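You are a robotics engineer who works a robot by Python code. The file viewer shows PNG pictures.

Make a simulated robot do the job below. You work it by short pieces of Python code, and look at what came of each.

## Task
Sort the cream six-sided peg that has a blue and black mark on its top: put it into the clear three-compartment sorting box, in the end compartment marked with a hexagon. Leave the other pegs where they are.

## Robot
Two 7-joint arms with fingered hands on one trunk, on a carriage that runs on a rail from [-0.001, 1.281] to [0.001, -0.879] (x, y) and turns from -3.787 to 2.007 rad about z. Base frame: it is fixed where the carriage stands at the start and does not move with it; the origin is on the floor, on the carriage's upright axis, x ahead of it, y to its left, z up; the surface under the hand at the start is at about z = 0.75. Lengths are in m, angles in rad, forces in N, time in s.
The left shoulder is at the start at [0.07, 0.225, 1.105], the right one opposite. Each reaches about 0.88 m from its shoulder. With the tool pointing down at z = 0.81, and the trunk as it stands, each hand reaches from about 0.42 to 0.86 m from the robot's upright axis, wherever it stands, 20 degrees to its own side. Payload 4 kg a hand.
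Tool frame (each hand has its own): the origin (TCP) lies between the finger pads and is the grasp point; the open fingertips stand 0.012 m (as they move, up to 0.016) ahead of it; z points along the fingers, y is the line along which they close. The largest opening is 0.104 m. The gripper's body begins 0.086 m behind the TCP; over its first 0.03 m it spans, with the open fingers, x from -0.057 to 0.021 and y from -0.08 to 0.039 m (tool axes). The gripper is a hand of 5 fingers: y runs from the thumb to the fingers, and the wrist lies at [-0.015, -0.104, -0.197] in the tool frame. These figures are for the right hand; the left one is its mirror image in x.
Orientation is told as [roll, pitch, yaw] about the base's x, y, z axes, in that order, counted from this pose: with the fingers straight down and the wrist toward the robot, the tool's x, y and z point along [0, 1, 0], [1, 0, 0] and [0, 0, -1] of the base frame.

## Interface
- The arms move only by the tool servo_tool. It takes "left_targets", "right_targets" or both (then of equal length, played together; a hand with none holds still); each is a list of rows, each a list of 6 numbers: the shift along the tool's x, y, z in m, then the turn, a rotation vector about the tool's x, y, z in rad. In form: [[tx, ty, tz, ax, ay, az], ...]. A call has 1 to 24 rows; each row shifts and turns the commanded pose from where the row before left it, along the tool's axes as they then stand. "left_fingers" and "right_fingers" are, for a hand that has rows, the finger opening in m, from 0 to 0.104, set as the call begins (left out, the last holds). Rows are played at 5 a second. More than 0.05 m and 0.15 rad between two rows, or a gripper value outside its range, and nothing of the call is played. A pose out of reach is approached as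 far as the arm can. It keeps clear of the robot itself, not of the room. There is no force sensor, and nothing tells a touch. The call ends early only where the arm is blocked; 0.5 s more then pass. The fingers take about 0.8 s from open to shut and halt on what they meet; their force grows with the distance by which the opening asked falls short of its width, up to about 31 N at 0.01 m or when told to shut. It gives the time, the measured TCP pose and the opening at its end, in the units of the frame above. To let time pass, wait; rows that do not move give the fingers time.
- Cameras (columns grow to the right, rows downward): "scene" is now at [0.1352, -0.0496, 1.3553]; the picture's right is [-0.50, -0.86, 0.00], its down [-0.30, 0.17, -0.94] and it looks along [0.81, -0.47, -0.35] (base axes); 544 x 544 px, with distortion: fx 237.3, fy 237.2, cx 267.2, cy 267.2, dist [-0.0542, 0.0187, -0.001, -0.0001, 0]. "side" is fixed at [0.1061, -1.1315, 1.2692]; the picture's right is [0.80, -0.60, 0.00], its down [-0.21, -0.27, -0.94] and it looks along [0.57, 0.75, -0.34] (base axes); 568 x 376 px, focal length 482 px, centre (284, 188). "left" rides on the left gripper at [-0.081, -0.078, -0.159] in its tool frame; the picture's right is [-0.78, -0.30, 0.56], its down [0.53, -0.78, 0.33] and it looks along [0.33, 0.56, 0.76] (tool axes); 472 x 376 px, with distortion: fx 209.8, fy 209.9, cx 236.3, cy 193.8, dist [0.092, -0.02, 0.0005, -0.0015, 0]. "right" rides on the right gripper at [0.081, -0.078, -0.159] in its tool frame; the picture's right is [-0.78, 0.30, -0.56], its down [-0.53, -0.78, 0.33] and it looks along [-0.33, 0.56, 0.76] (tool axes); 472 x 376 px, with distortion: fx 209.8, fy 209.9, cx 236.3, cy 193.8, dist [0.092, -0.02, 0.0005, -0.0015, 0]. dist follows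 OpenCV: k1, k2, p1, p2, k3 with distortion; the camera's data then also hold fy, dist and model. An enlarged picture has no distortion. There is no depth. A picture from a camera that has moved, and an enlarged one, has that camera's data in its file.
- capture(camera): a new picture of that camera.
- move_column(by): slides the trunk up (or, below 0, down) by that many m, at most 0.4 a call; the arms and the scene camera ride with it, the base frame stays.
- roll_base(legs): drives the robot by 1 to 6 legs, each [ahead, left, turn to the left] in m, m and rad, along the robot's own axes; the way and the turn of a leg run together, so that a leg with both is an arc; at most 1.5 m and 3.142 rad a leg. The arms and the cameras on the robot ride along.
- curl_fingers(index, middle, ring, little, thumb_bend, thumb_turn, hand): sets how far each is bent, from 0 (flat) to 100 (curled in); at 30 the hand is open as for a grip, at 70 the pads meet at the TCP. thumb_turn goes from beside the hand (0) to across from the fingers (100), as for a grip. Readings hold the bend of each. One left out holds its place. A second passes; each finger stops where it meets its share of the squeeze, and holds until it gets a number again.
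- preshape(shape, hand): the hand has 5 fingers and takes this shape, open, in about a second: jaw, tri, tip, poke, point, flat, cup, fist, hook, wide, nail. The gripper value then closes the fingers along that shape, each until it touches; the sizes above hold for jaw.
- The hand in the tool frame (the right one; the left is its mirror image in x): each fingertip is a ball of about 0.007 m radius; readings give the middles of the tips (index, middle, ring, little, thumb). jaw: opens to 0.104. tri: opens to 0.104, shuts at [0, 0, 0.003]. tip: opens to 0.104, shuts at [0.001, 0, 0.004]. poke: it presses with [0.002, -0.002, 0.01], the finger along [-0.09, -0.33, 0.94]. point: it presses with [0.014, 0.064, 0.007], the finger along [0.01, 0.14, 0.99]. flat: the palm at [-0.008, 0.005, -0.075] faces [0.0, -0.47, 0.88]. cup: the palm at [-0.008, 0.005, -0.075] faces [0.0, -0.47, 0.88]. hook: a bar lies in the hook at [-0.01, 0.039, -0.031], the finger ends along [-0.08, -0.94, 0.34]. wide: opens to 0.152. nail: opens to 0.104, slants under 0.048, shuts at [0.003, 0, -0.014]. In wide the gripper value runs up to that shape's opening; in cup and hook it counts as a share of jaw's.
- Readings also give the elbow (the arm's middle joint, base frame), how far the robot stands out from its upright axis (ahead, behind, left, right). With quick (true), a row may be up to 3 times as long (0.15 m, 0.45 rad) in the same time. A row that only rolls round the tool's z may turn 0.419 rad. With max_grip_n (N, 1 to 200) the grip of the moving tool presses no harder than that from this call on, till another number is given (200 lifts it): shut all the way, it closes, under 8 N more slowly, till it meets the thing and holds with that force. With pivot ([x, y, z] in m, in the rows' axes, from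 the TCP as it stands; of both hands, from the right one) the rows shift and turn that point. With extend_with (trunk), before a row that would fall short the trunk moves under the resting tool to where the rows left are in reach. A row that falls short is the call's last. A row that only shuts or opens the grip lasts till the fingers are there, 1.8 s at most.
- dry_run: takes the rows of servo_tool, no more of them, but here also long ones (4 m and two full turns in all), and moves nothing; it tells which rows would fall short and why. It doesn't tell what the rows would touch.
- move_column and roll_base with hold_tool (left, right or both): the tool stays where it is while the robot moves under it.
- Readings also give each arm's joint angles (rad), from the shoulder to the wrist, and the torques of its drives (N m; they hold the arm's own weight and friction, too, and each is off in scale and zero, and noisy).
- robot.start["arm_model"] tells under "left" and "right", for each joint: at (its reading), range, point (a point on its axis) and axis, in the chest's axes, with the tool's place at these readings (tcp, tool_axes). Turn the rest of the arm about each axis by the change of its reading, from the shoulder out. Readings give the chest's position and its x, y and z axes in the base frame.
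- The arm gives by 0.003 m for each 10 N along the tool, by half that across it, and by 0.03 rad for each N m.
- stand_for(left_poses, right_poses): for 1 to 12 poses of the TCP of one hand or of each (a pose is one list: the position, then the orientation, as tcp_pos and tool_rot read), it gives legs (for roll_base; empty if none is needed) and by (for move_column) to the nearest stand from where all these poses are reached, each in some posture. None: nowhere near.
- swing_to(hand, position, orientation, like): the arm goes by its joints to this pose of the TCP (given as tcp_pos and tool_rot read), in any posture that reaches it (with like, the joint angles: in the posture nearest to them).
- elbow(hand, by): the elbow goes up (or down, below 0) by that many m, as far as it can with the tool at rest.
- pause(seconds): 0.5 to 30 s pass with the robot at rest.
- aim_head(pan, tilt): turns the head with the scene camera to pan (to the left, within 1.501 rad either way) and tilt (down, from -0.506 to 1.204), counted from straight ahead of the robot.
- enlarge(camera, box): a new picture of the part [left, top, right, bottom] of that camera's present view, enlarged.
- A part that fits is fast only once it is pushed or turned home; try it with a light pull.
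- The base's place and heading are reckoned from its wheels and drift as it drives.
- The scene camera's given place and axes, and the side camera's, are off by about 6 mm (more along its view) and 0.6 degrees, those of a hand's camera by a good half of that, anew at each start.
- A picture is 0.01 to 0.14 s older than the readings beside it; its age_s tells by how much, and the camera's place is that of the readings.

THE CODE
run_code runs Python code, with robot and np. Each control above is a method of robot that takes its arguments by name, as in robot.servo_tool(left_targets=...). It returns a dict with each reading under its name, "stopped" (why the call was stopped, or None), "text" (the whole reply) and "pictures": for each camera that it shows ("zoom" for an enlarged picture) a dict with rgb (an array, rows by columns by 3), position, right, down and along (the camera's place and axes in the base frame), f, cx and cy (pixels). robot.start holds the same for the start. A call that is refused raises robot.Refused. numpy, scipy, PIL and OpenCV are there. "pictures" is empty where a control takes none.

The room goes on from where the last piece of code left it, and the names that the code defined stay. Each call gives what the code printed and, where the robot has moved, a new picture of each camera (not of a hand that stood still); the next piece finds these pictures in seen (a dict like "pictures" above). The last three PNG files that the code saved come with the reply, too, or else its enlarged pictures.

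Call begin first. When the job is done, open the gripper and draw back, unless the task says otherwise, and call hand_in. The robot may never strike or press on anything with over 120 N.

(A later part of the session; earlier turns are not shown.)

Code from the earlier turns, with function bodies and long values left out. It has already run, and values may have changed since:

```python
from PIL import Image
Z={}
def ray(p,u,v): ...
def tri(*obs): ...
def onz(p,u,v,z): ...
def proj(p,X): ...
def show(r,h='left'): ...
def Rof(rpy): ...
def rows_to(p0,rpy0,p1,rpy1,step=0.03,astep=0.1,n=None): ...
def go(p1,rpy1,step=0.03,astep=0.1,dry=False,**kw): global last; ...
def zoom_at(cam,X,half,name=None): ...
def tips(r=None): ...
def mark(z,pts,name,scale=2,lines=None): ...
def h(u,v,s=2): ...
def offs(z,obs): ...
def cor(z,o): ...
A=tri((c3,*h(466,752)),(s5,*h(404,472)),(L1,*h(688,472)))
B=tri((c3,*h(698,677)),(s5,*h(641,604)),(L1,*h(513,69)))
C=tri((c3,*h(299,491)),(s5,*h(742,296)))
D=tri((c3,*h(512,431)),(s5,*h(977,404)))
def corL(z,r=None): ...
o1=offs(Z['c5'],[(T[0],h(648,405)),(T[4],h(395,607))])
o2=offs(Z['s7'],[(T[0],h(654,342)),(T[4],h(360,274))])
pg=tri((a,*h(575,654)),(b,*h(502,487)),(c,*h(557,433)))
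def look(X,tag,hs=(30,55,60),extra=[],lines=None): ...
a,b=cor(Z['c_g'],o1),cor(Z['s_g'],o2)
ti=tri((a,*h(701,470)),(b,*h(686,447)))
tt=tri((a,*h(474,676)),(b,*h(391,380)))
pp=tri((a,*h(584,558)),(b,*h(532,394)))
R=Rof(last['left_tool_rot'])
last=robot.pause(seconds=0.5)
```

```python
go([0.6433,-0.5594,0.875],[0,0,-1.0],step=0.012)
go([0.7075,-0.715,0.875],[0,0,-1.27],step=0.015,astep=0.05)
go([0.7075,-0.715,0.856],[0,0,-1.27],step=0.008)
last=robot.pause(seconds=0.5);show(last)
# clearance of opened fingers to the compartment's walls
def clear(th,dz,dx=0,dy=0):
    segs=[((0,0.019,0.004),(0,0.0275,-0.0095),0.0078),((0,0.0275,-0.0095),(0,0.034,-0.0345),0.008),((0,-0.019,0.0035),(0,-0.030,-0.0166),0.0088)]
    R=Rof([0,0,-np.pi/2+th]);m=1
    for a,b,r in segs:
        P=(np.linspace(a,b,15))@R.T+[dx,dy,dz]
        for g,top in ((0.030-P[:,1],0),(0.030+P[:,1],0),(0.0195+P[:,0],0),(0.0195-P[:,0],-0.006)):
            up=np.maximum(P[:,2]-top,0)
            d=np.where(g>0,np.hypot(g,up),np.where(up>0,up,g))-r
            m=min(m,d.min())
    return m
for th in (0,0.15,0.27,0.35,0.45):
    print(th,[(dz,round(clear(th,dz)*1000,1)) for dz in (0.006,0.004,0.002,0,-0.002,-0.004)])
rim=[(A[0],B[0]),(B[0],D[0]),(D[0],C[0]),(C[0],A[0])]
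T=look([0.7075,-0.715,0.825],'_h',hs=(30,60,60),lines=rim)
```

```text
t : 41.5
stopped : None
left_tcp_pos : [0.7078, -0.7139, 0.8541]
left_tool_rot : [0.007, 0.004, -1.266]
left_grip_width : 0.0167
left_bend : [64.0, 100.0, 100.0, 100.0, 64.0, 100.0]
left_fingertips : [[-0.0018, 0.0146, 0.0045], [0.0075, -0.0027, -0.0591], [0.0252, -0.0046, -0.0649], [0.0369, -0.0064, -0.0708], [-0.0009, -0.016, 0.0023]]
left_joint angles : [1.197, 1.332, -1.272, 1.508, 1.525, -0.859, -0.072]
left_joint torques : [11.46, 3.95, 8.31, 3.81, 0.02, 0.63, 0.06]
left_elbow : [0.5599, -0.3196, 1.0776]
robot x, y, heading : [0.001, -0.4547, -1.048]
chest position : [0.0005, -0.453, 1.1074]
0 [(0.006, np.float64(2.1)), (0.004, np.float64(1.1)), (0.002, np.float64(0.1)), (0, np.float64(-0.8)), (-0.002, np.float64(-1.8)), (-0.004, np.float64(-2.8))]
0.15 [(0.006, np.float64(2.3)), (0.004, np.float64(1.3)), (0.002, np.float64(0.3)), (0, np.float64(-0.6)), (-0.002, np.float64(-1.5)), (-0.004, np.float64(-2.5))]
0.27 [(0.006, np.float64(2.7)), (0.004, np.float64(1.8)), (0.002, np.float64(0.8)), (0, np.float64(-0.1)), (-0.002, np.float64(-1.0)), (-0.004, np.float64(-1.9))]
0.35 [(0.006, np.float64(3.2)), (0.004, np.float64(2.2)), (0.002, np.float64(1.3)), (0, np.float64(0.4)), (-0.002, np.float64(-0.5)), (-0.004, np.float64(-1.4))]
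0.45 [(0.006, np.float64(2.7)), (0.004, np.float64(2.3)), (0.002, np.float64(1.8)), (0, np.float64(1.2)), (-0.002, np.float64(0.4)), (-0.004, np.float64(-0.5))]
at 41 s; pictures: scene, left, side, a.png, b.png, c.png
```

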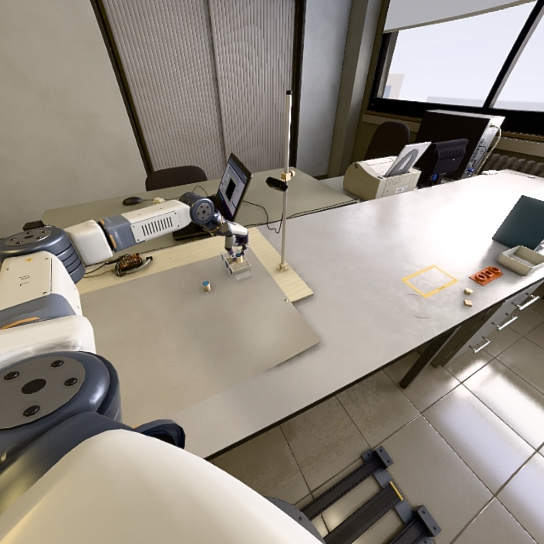

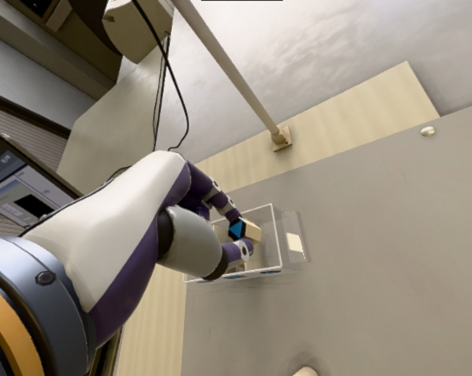

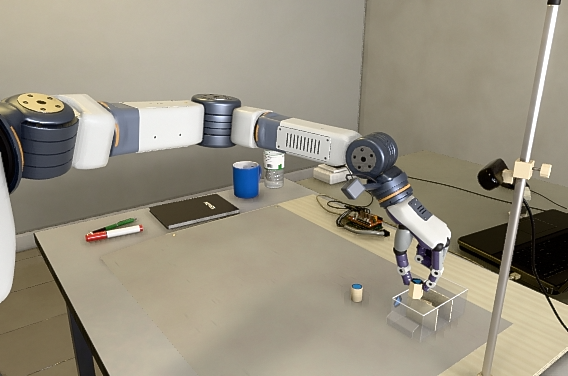

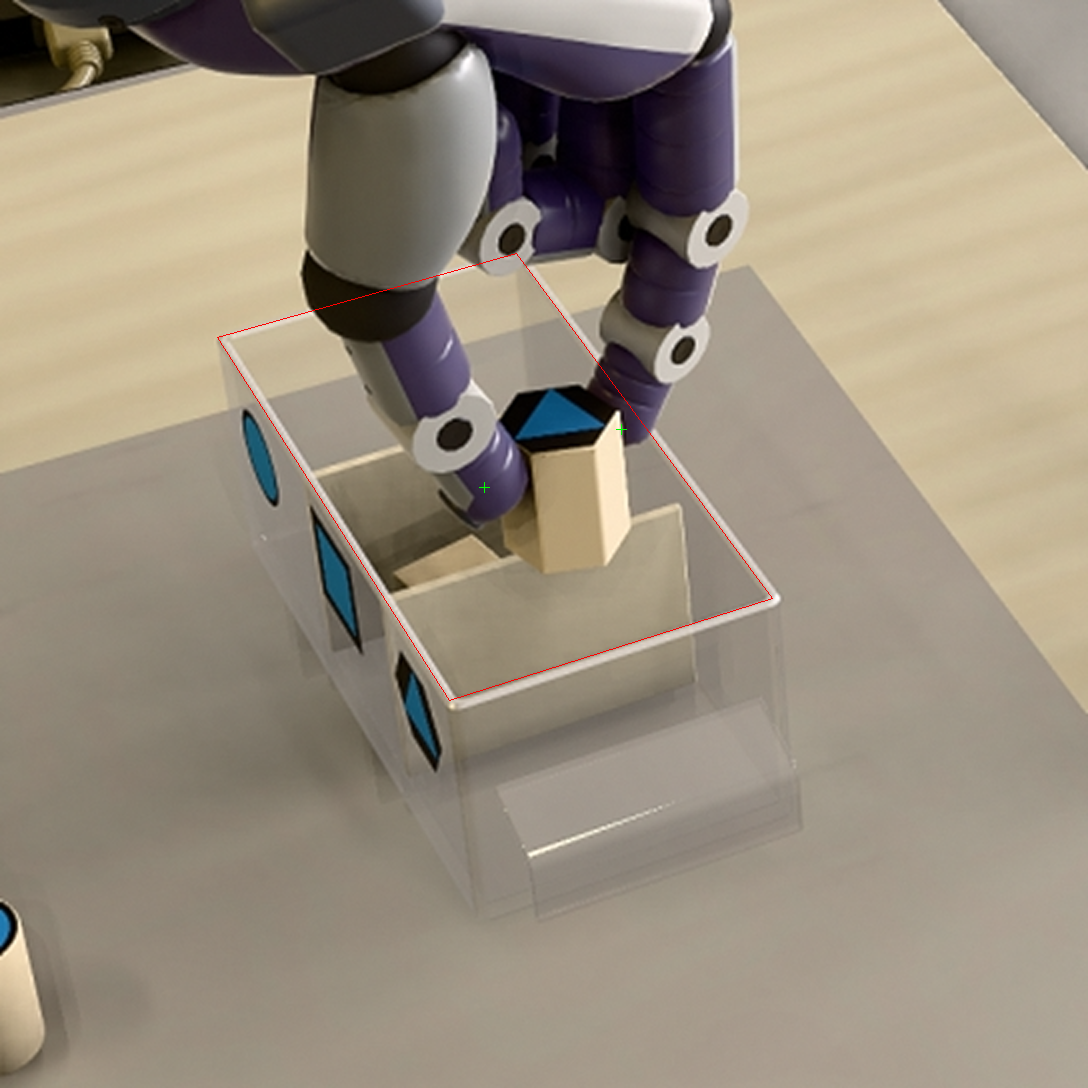

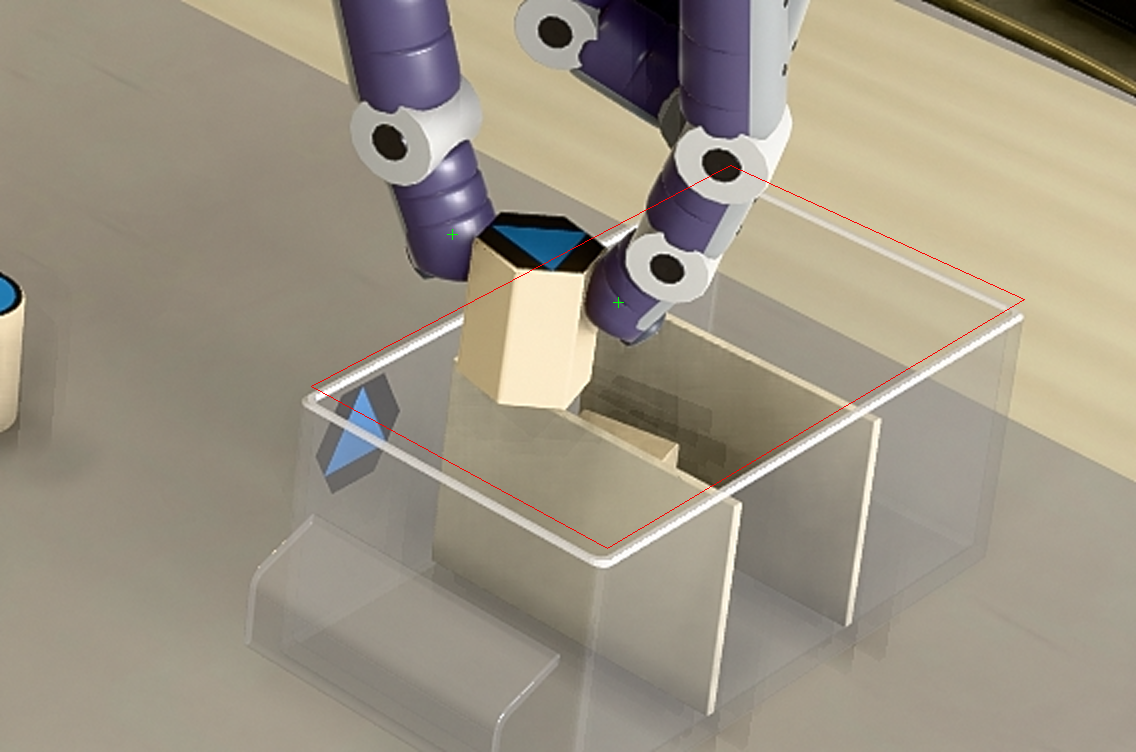

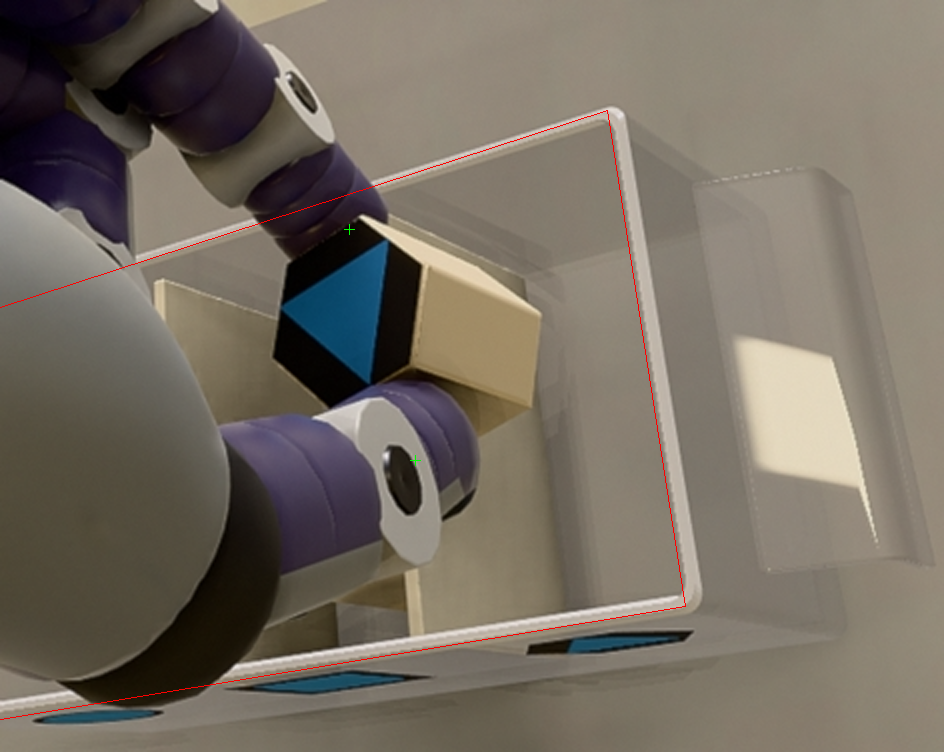

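```python
a,b,c=cor(Z['c_h'],o1),cor(Z['s_h'],o2),corL(Z['L_h'])
def t3(p,q,r=None):
    obs=[(a,*h(*p)),(b,*h(*q))]+([(c,*h(*r))] if r else [])
    X,e=tri(*obs);return X,e
M={}
for nm,p,q,r in [('A',(453,707),(305,403),(697,607)),('B',(778,600),(601,567),(619,109)),('div',(679,507),(738,505),None),('peg',(560,418),(541,242),(348,316)),('DIP',(683,349),(667,268),(301,92)),('IP',(454,434),(389,142),(403,479)),('ct',(594,445),(515,269),(422,264)),('cb',(605,565),(499,404),(541,315))]:
    M[nm]=t3(p,q,r)[0];print(nm,t3(p,q,r),t3(p,q))
R=Rof(last['left_tool_rot']);P=np.array(last['left_tcp_pos'])
for k in ('peg','DIP','IP','ct','cb'): print(k,(R.T@(M[k]-P)).round(4))
```

```text
A (array([ 0.6856, -0.6838,  0.8169]), [0.0009, 0.001, 0.0003]) (array([ 0.6852, -0.684 ,  0.8171]), [0.0009, 0.0009])
B (array([ 0.6865, -0.748 ,  0.8177]), [0.0014, 0.0014, 0.0004]) (array([ 0.686 , -0.7482,  0.8181]), [0.0014, 0.0014])
div (array([ 0.7292, -0.745 ,  0.8108]), [0.0012, 0.0012]) (array([ 0.7292, -0.745 ,  0.8108]), [0.0012, 0.0012])
peg (array([ 0.7059, -0.7153,  0.8579]), [0.0013, 0.0012, 0.0004]) (array([ 0.7055, -0.7156,  0.8582]), [0.0012, 0.0012])
DIP (array([ 0.7064, -0.7404,  0.8649]), [0.0015, 0.0013, 0.0002]) (array([ 0.7066, -0.7403,  0.8648]), [0.0014, 0.0014])
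IP (array([ 0.6914, -0.6923,  0.8721]), [0.0012, 0.0011, 0.0005]) (array([ 0.6918, -0.6919,  0.8718]), [0.0011, 0.0011])
ct (array([ 0.6953, -0.7184,  0.8581]), [0.0012, 0.0015, 0.0003]) (array([ 0.6952, -0.7183,  0.858 ]), [0.0013, 0.0013])
cb (array([ 0.6949, -0.7182,  0.8309]), [0.0011, 0.0012, 0.0001]) (array([ 0.6948, -0.7182,  0.8309]), [0.0011, 0.0011])
peg [-0.0022  0.0008 -0.0038]
DIP [-0.0092  0.0248 -0.011 ]
IP [-0.009  -0.0256 -0.018 ]
ct [-0.0132  0.0005 -0.0041]
cb [-0.0138  0.0003  0.0231]
at 41 s; pictures: none, as the robot has not moved
```

```python
go([0.7098,-0.7137,0.850],[0,0,-1.15],step=0.008,astep=0.04)
go([0.7098,-0.7137,0.827],[0,0,-1.15],step=0.005)
last=robot.pause(seconds=0.5);show(last)
T=look([0.7075,-0.715,0.815],'_i',hs=(24,50,55))
```

```text
t : 44.1
stopped : None
left_tcp_pos : [0.7087, -0.712, 0.8264]
left_tool_rot : [-0.006, 0.004, -1.15]
left_grip_width : 0.0167
left_bend : [64.0, 100.0, 100.0, 100.0, 64.0, 100.0]
left_fingertips : [[-0.0018, 0.0146, 0.0045], [0.0075, -0.0027, -0.0591], [0.0252, -0.0046, -0.0649], [0.0369, -0.0064, -0.0708], [-0.0009, -0.016, 0.0023]]
left_joint angles : [1.15, 1.325, -1.293, 1.52, 1.414, -0.794, 0.117]
left_joint torques : [11.34, 4.94, 8.74, 3.48, -0.09, 0.72, 0.11]
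left_elbow : [0.5577, -0.318, 1.0702]
robot x, y, heading : [0.001, -0.4547, -1.048]
chest position : [0.0005, -0.4531, 1.1074]
at 44 s; pictures: scene, left, side, a.png, b.png, c.png
```

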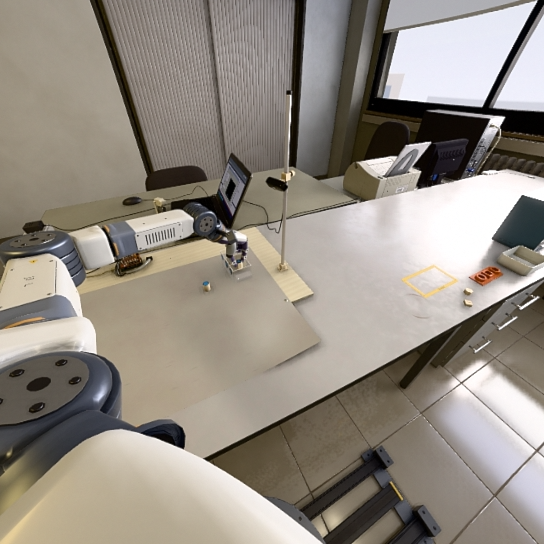

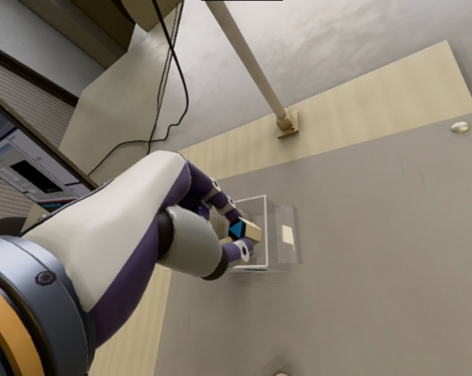

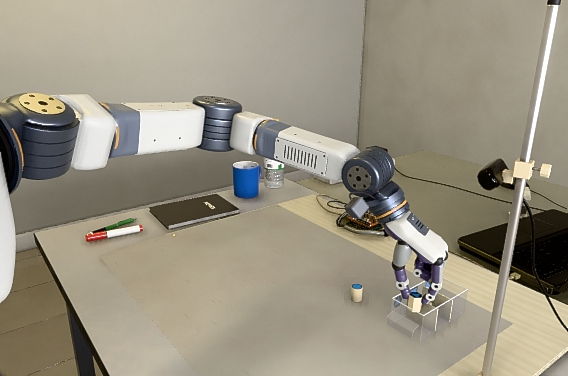

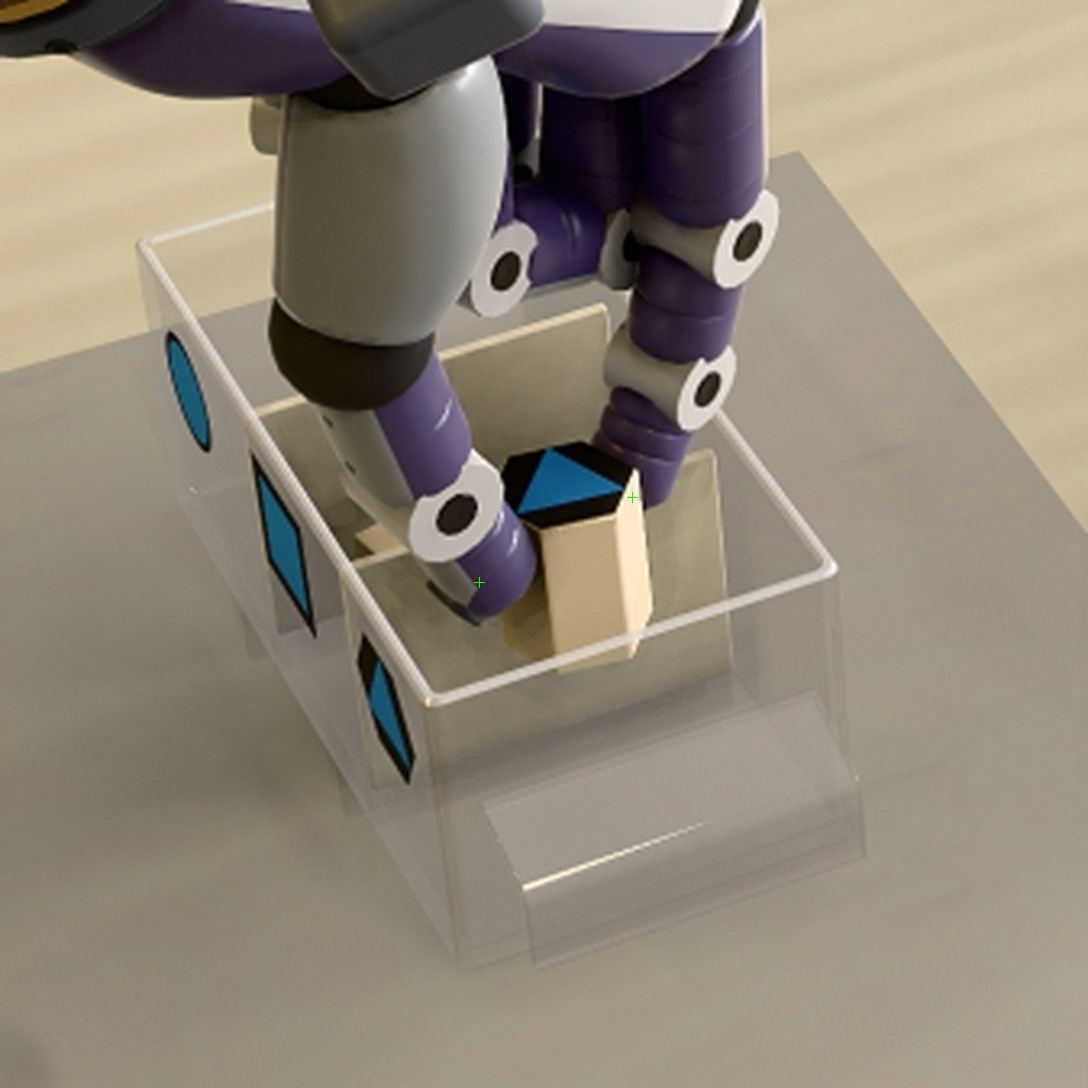

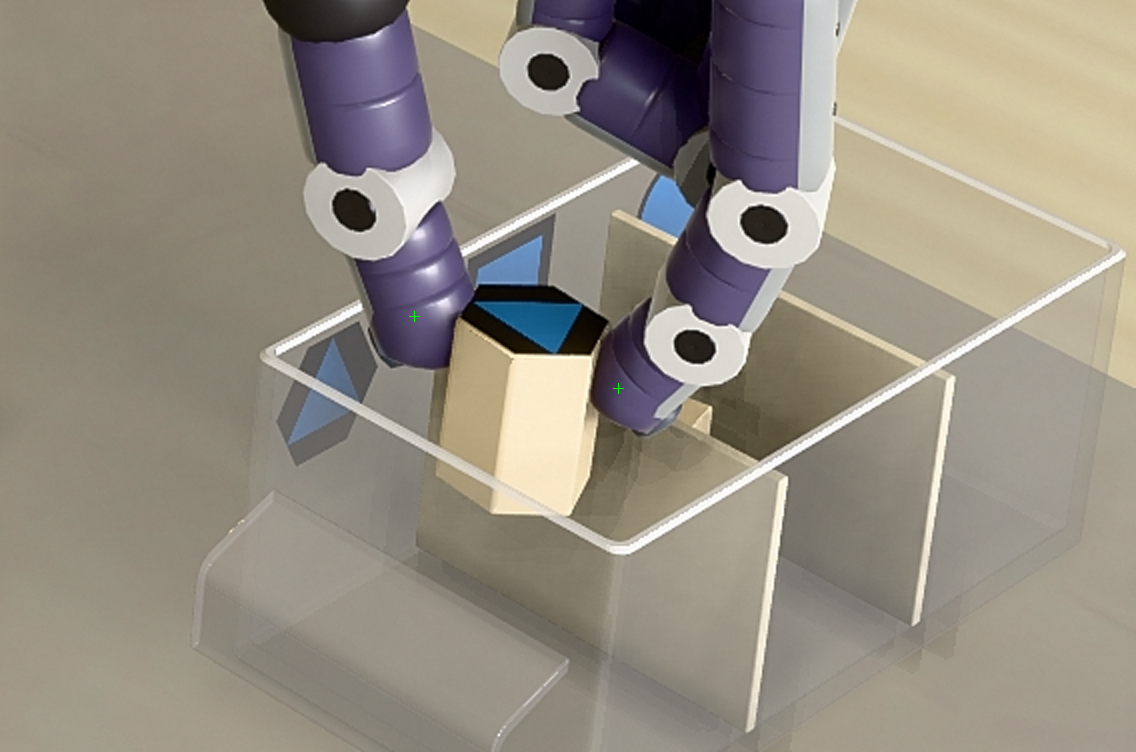

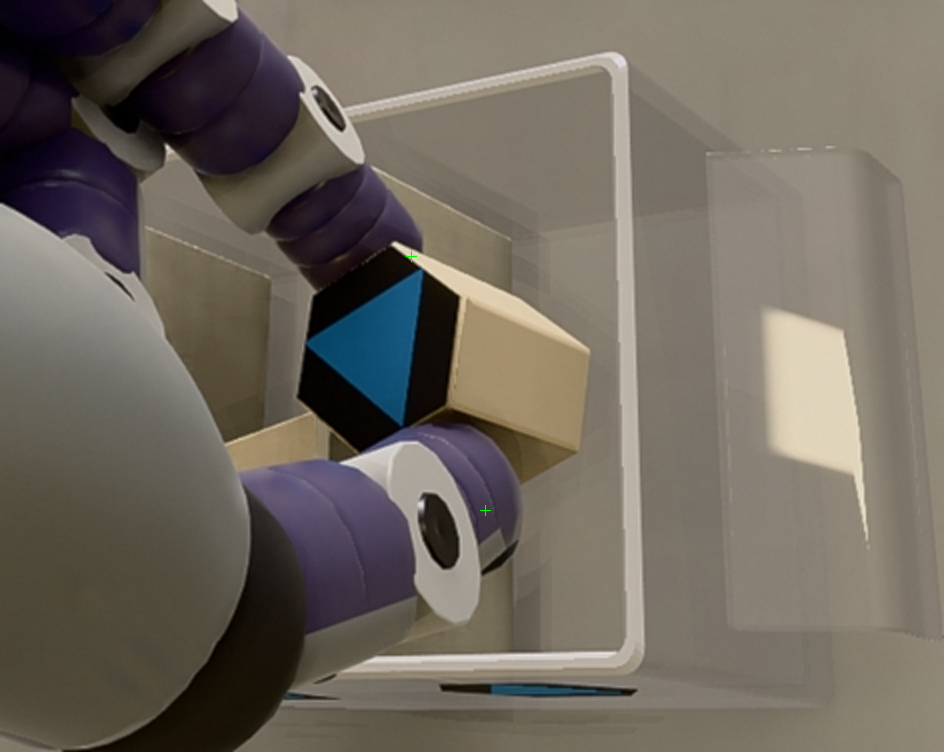

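```python
a,b,c=cor(Z['c_i'],o1),cor(Z['s_i'],o2),corL(Z['L_i'])
M={}
for nm,p,q,r in [('A',(433,703),(264,356),(636,668)),('B',(834,569),(620,553),(621,58)),('div',(713,452),(784,478),None),('peg',(567,484),(533,319),(379,349)),('DIP',(707,390),(695,345),(327,108)),('IP',(456,514),(354,210),(439,530)),('ct',(616,514),(513,354),(461,296)),('cb',(631,657),(493,513),(590,351))]:
    M[nm]=t3(p,q,r)[0];print(nm,t3(p,q,r))
R=Rof(last['left_tool_rot']);P=np.array(last['left_tcp_pos'])
for k in ('peg','DIP','IP','ct','cb'): print(k,(R.T@(M[k]-P)).round(4))
```

```text
A (array([ 0.6869, -0.6837,  0.8165]), [0.0011, 0.0015, 0.0014])
B (array([ 0.6884, -0.7477,  0.817 ]), [0.0013, 0.0019, 0.0011])
div (array([ 0.7291, -0.7451,  0.8111]), [0.0011, 0.0011])
peg (array([ 0.7096, -0.7141,  0.83  ]), [0.0012, 0.0018, 0.0015])
DIP (array([ 0.7135, -0.7389,  0.8368]), [0.0008, 0.0018, 0.0012])
IP (array([ 0.6931, -0.6929,  0.844 ]), [0.0006, 0.0017, 0.0012])
ct (array([ 0.6998, -0.7184,  0.8301]), [0.0009, 0.0019, 0.0014])
cb (array([ 0.699 , -0.7184,  0.803 ]), [0.001, 0.0017, 0.0013])
peg [-0.0001  0.0023 -0.0036]
DIP [-0.0067  0.0265 -0.0105]
IP [-0.0065 -0.0239 -0.0175]
ct [-0.0108  0.0022 -0.0036]
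cb [-0.0113  0.002   0.0235]
at 44 s; pictures: none, as the robot has not moved
```

```python
d=R.T@np.array([-0.0005,-0.001,-0.008])
last=robot.servo_tool(left_targets=[[float(x) for x in d/4]+[0,0,0]]*4)
last=robot.pause(seconds=0.5);show(last)
T=look([0.7075,-0.715,0.81],'_j',hs=(24,50,55))
```

```text
t : 45.9
stopped : None
left_tcp_pos : [0.7095, -0.7144, 0.8189]
left_tool_rot : [-0.006, 0.004, -1.15]
left_grip_width : 0.0167
left_bend : [64.0, 100.0, 100.0, 100.0, 64.0, 100.0]
left_fingertips : [[-0.0018, 0.0146, 0.0045], [0.0075, -0.0027, -0.0591], [0.0252, -0.0046, -0.0649], [0.0369, -0.0064, -0.0708], [-0.0009, -0.016, 0.0023]]
left_joint angles : [1.136, 1.316, -1.299, 1.511, 1.407, -0.775, 0.117]
left_joint torques : [11.41, 5.7, 8.49, 3.15, -0.01, 0.54, 0.01]
left_elbow : [0.5599, -0.3225, 1.0694]
robot x, y, heading : [0.001, -0.4547, -1.048]
chest position : [0.0005, -0.4531, 1.1074]
at 46 s; pictures: scene, left, side, a.png, b.png, c.png
```

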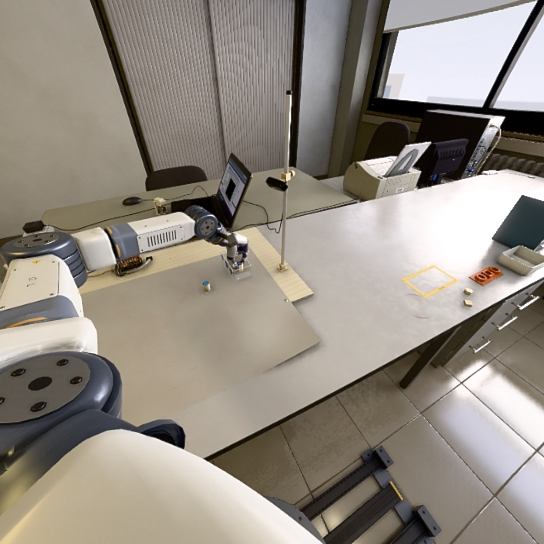

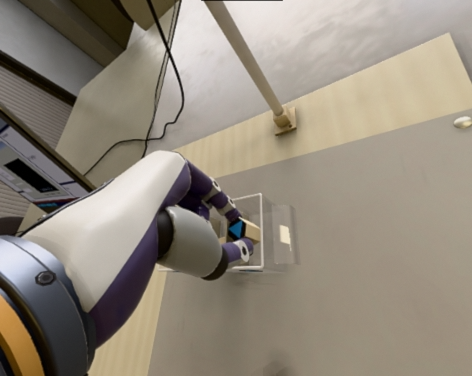

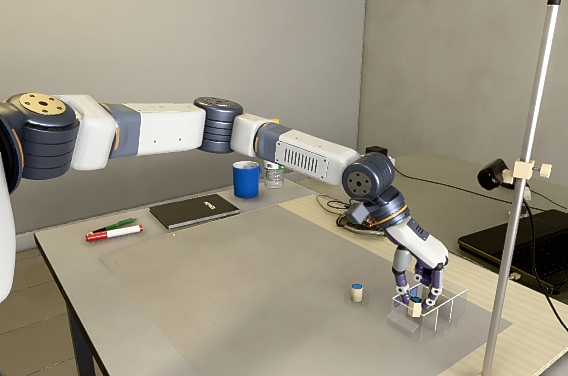

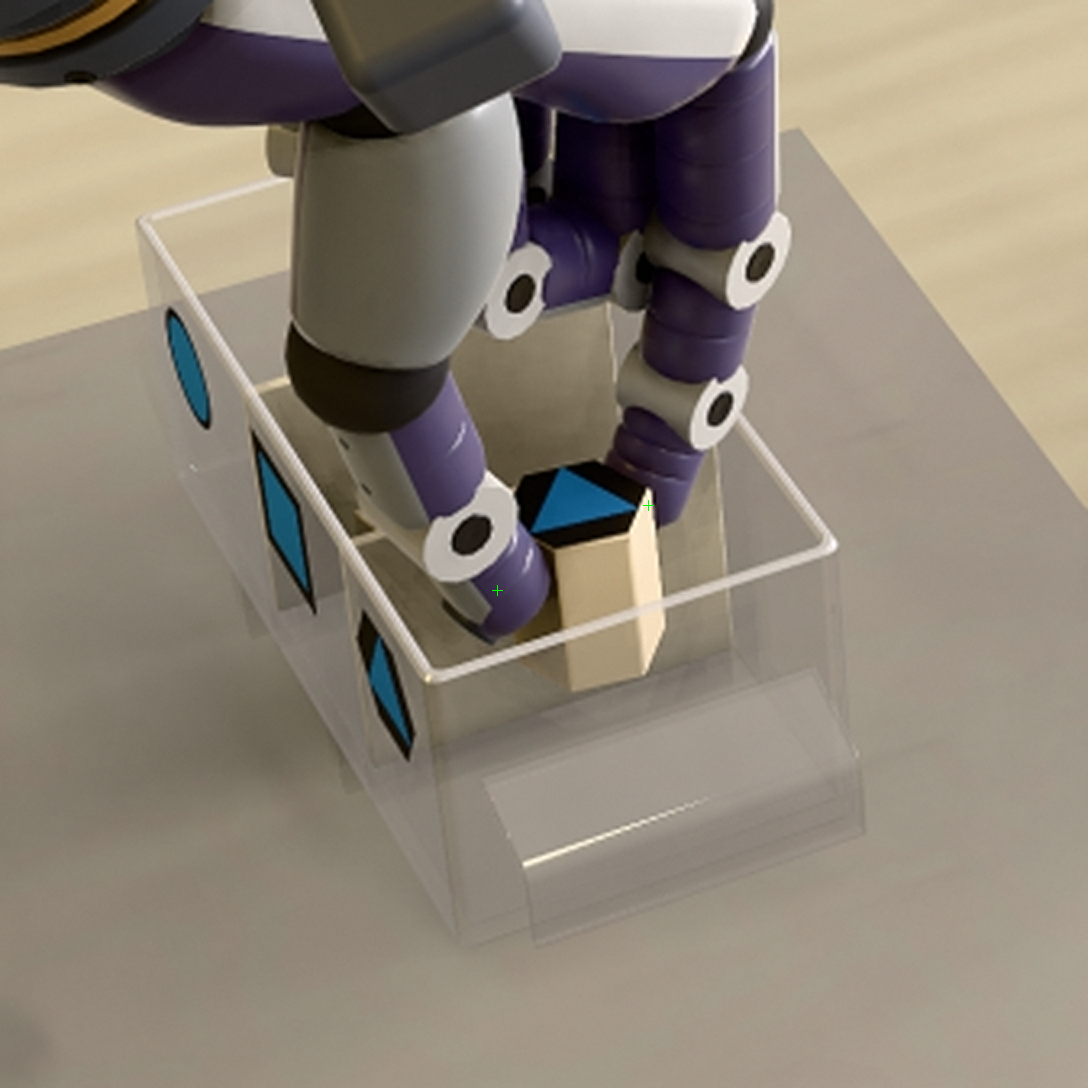

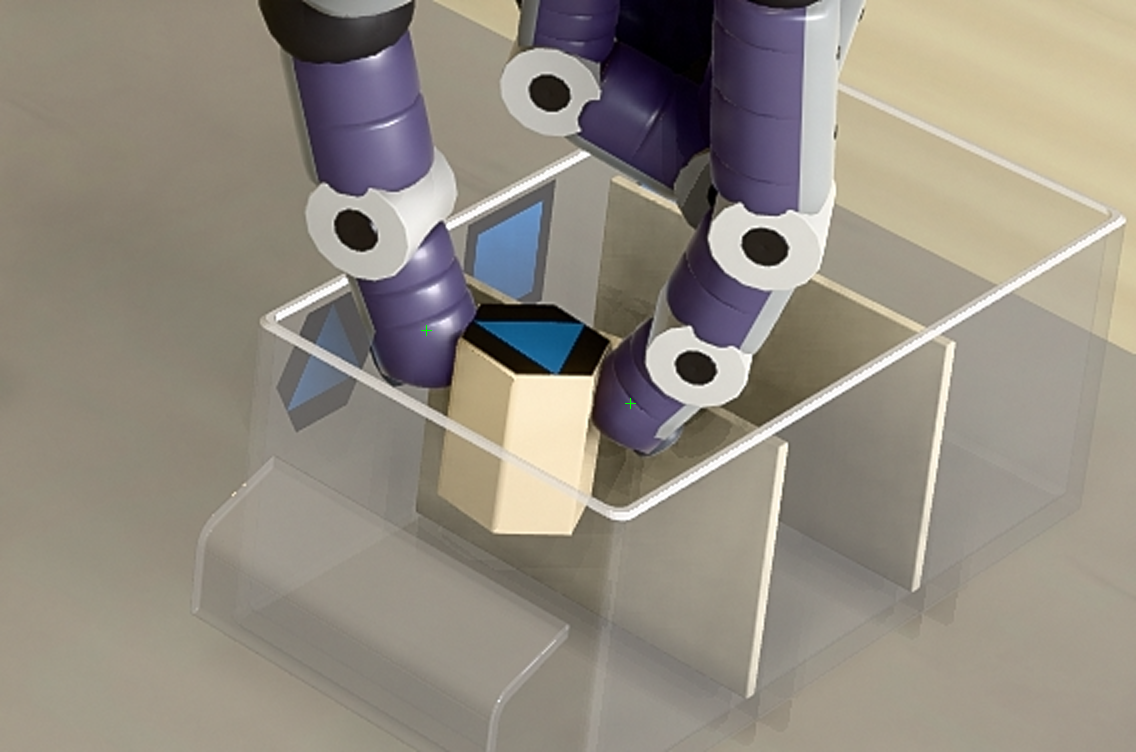

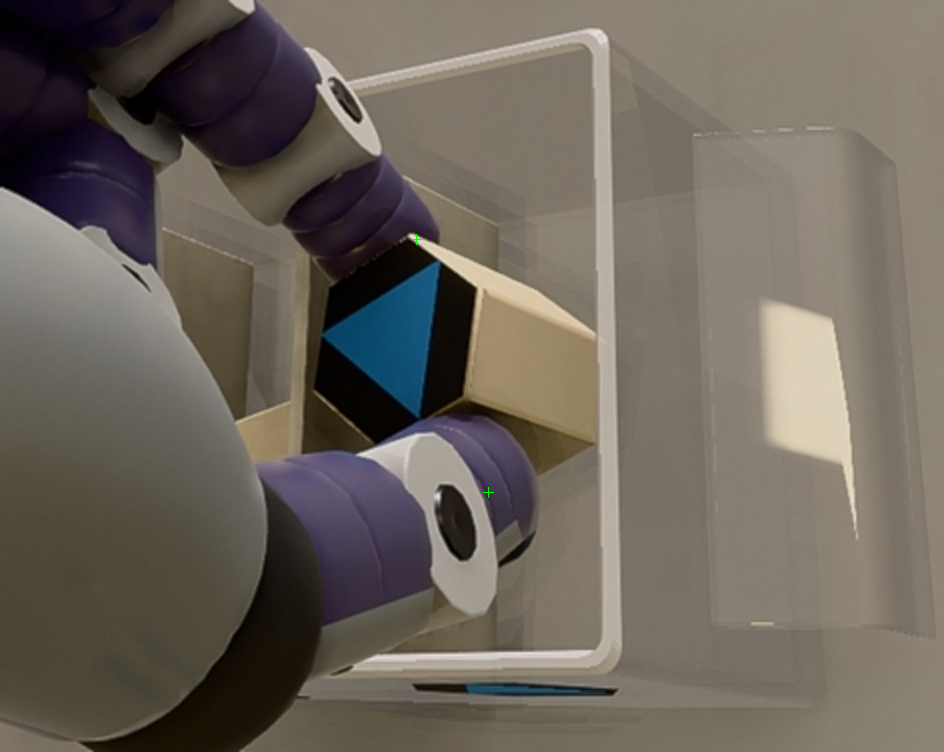

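```python
last=robot.servo_tool(left_targets=[[0,0,0.001,0,0,0]]*2+[[0]*6]*2)
print(last['left_tcp_pos'],last['stopped'])
last=robot.servo_tool(left_targets=[[0]*6]*4,left_fingers=0.022)
last=robot.pause(seconds=1.0);show(last)
T=look([0.7075,-0.715,0.80],'_k',hs=(24,50,55))
```

```text
[0.7099, -0.7138, 0.8158] None
t : 49.3
stopped : None
left_tcp_pos : [0.7099, -0.7139, 0.8161]
left_tool_rot : [-0.006, 0.004, -1.15]
left_grip_width : 0.0208
left_bend : [61.0, 93.0, 95.0, 97.0, 62.0, 100.0]
left_fingertips : [[0.0002, 0.0181, 0.004], [0.0085, -0.0028, -0.0478], [0.0248, -0.007, -0.0556], [0.0359, -0.0085, -0.0626], [0.0003, -0.0191, 0.0023]]
left_joint angles : [1.131, 1.314, -1.299, 1.51, 1.407, -0.77, 0.117]
left_joint torques : [11.16, 5.5, 8.4, 3.46, 0.02, 0.64, 0.05]
left_elbow : [0.5599, -0.3225, 1.0694]
robot x, y, heading : [0.001, -0.4547, -1.048]
chest position : [0.0005, -0.453, 1.1074]
at 49 s; pictures: scene, left, side, a.png, b.png, c.png
```

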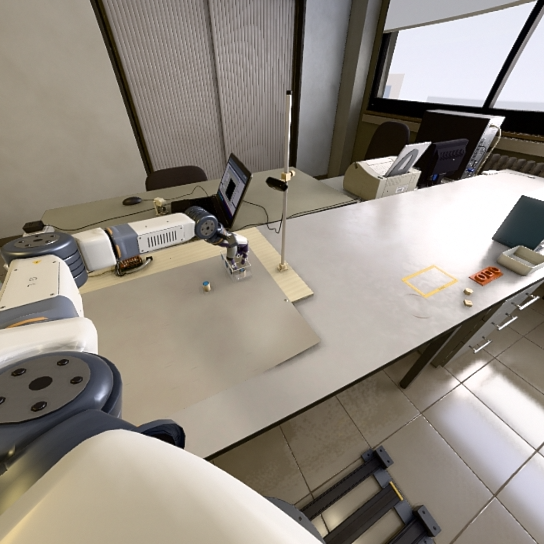

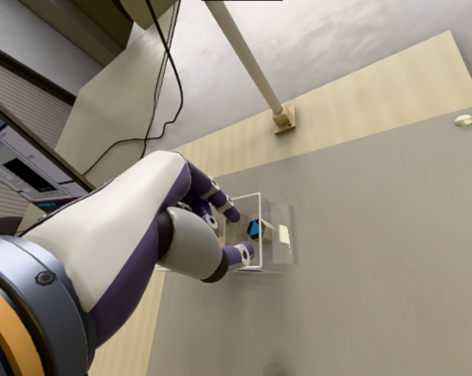

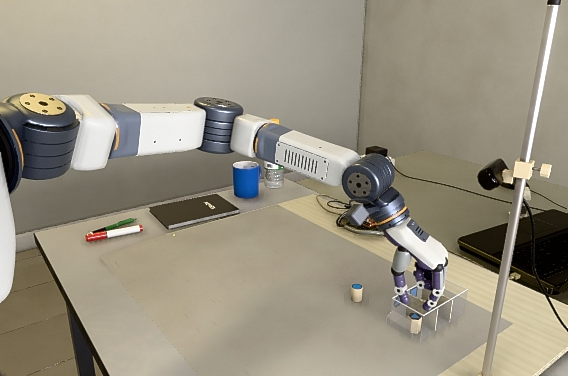

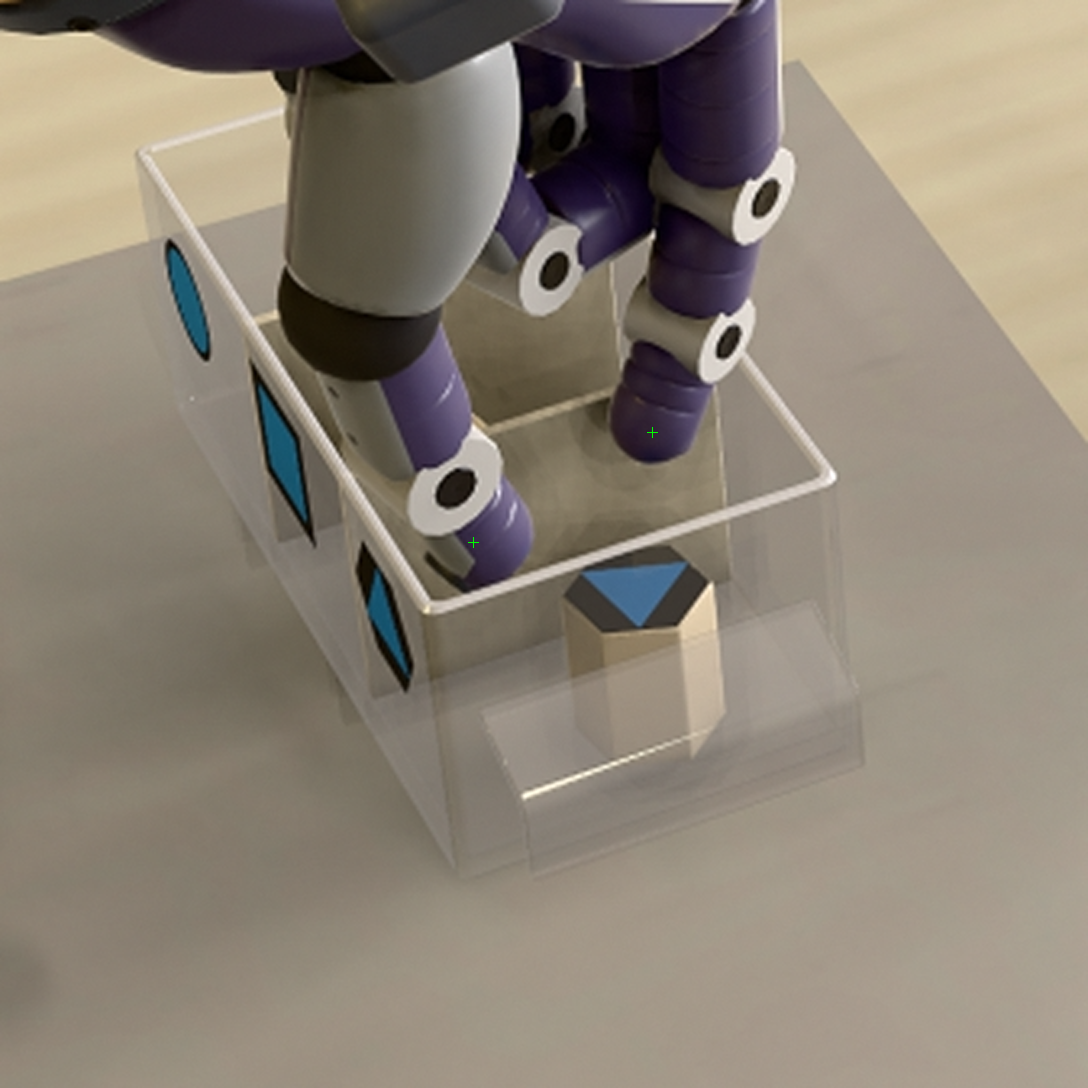

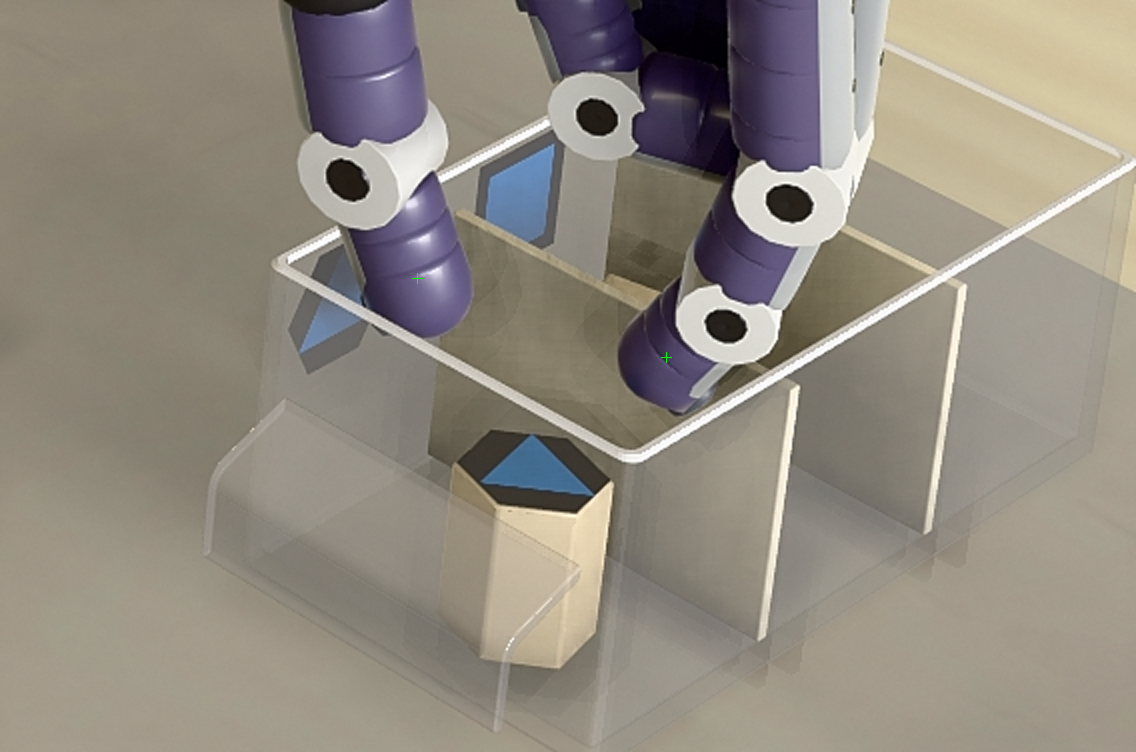

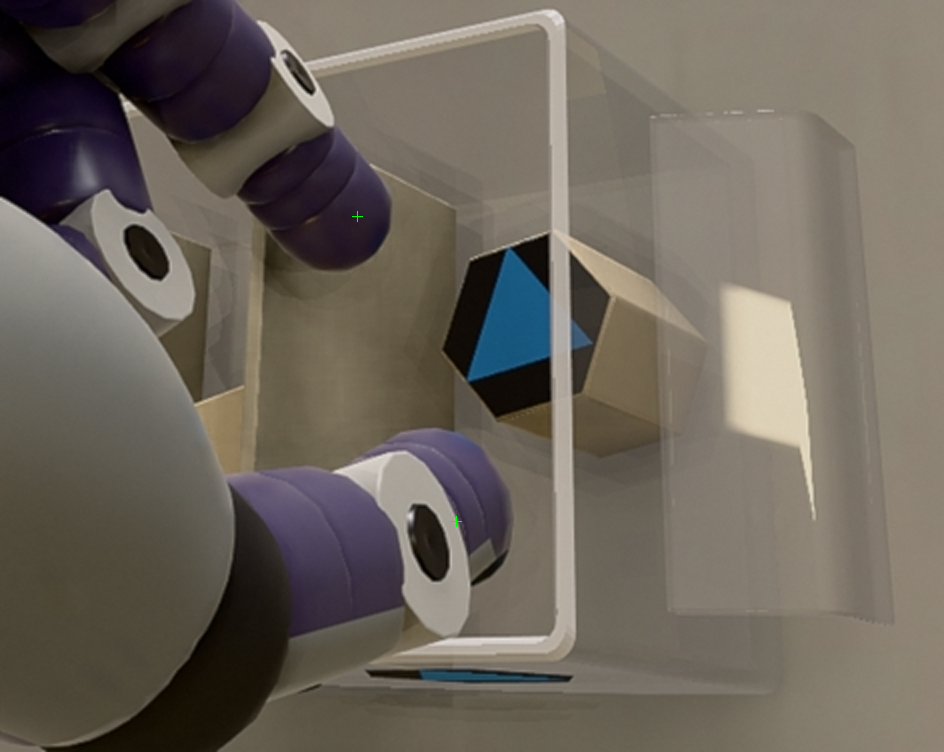

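```python
p=last['left_tcp_pos']
go([p[0],p[1],0.84],[0,0,-1.15],step=0.006)
go([p[0],p[1],0.92],[0,0,-1.15],step=0.02)
go([0.58,-0.56,1.0],[0,0,-1.05],step=0.03)
last=robot.servo_tool(left_targets=[[0]*6]*5,left_fingers=0.104,max_grip_n=200)
last=robot.pause(seconds=1.5);show(last)
z=robot.enlarge(camera='side',box=[300,255,490,365])['pictures']['zoom']
Image.fromarray(np.vstack([Z['s1']['rgb'],z['rgb']])).save('a.png')
z=zoom_at('scene',[0.72,-0.67,0.79],40);Image.fromarray(z['rgb']).save('b.png')
```

```text
t : 57.1
stopped : None
left_tcp_pos : [0.5807, -0.5617, 1.0007]
left_tool_rot : [-0.002, 0.0, -1.054]
left_grip_width : 0.1011
left_bend : [31.0, 93.0, 95.0, 97.0, 30.0, 97.0]
left_fingertips : [[-0.0001, 0.0561, 0.0037], [0.0085, -0.0028, -0.0478], [0.0248, -0.007, -0.0556], [0.0359, -0.0085, -0.0626], [0.0007, -0.059, 0.0014]]
left_joint angles : [1.459, 1.894, -1.159, 2.211, 1.567, -1.183, 0.361]
left_joint torques : [1.82, 0.03, 7.35, 0.84, -0.31, 0.58, 0.2]
left_elbow : [0.4694, -0.1608, 1.1225]
robot x, y, heading : [0.001, -0.4547, -1.048]
chest position : [-0.0006, -0.4525, 1.1054]
at 57 s; pictures: scene, left, side, a.png, b.png
```

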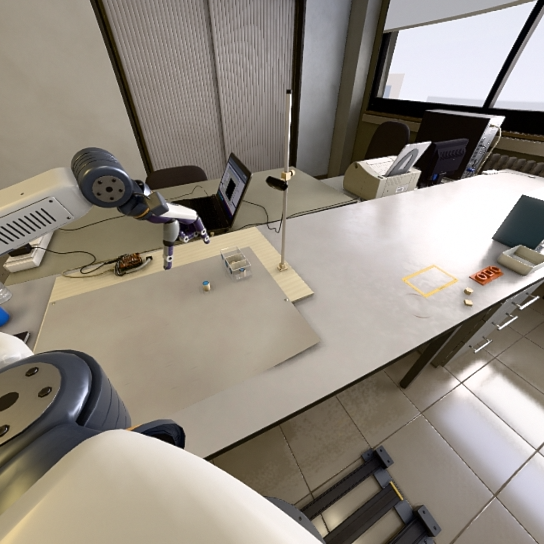

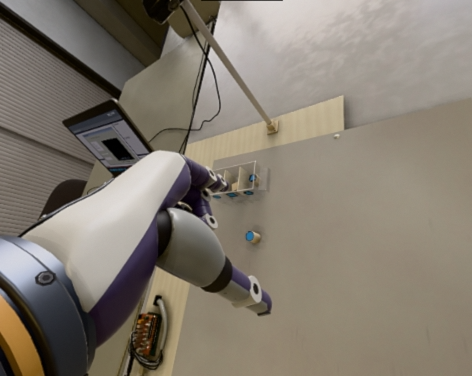

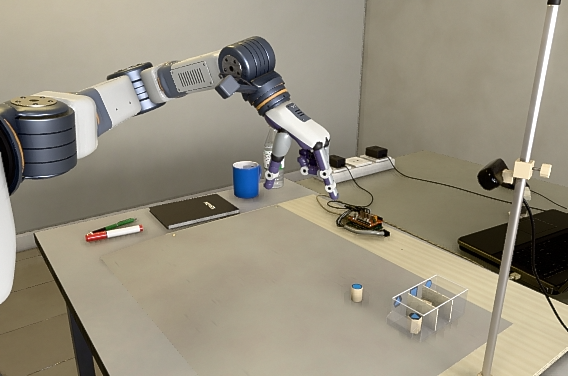

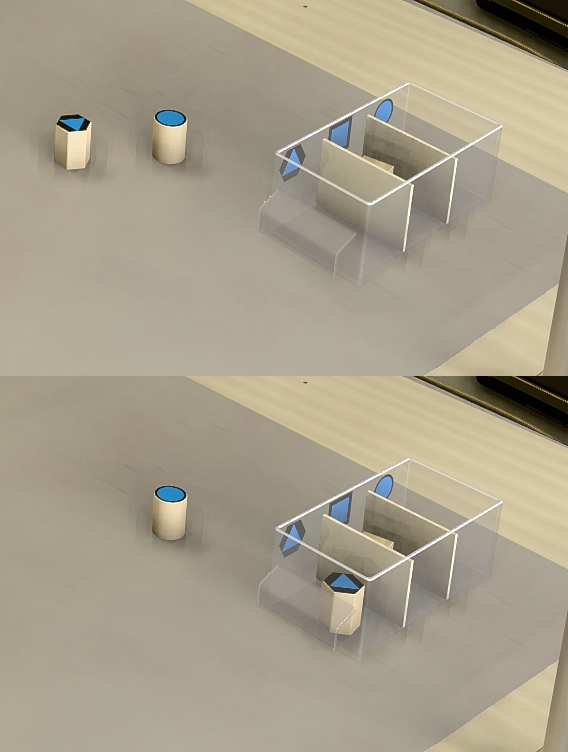

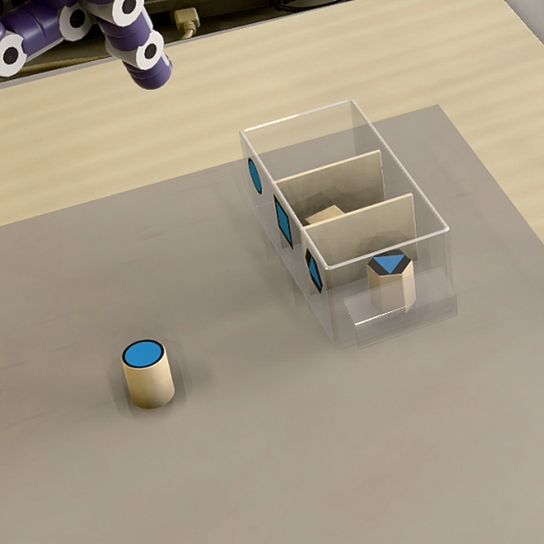

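Request:
hand_in()

```text
Handed in.
```

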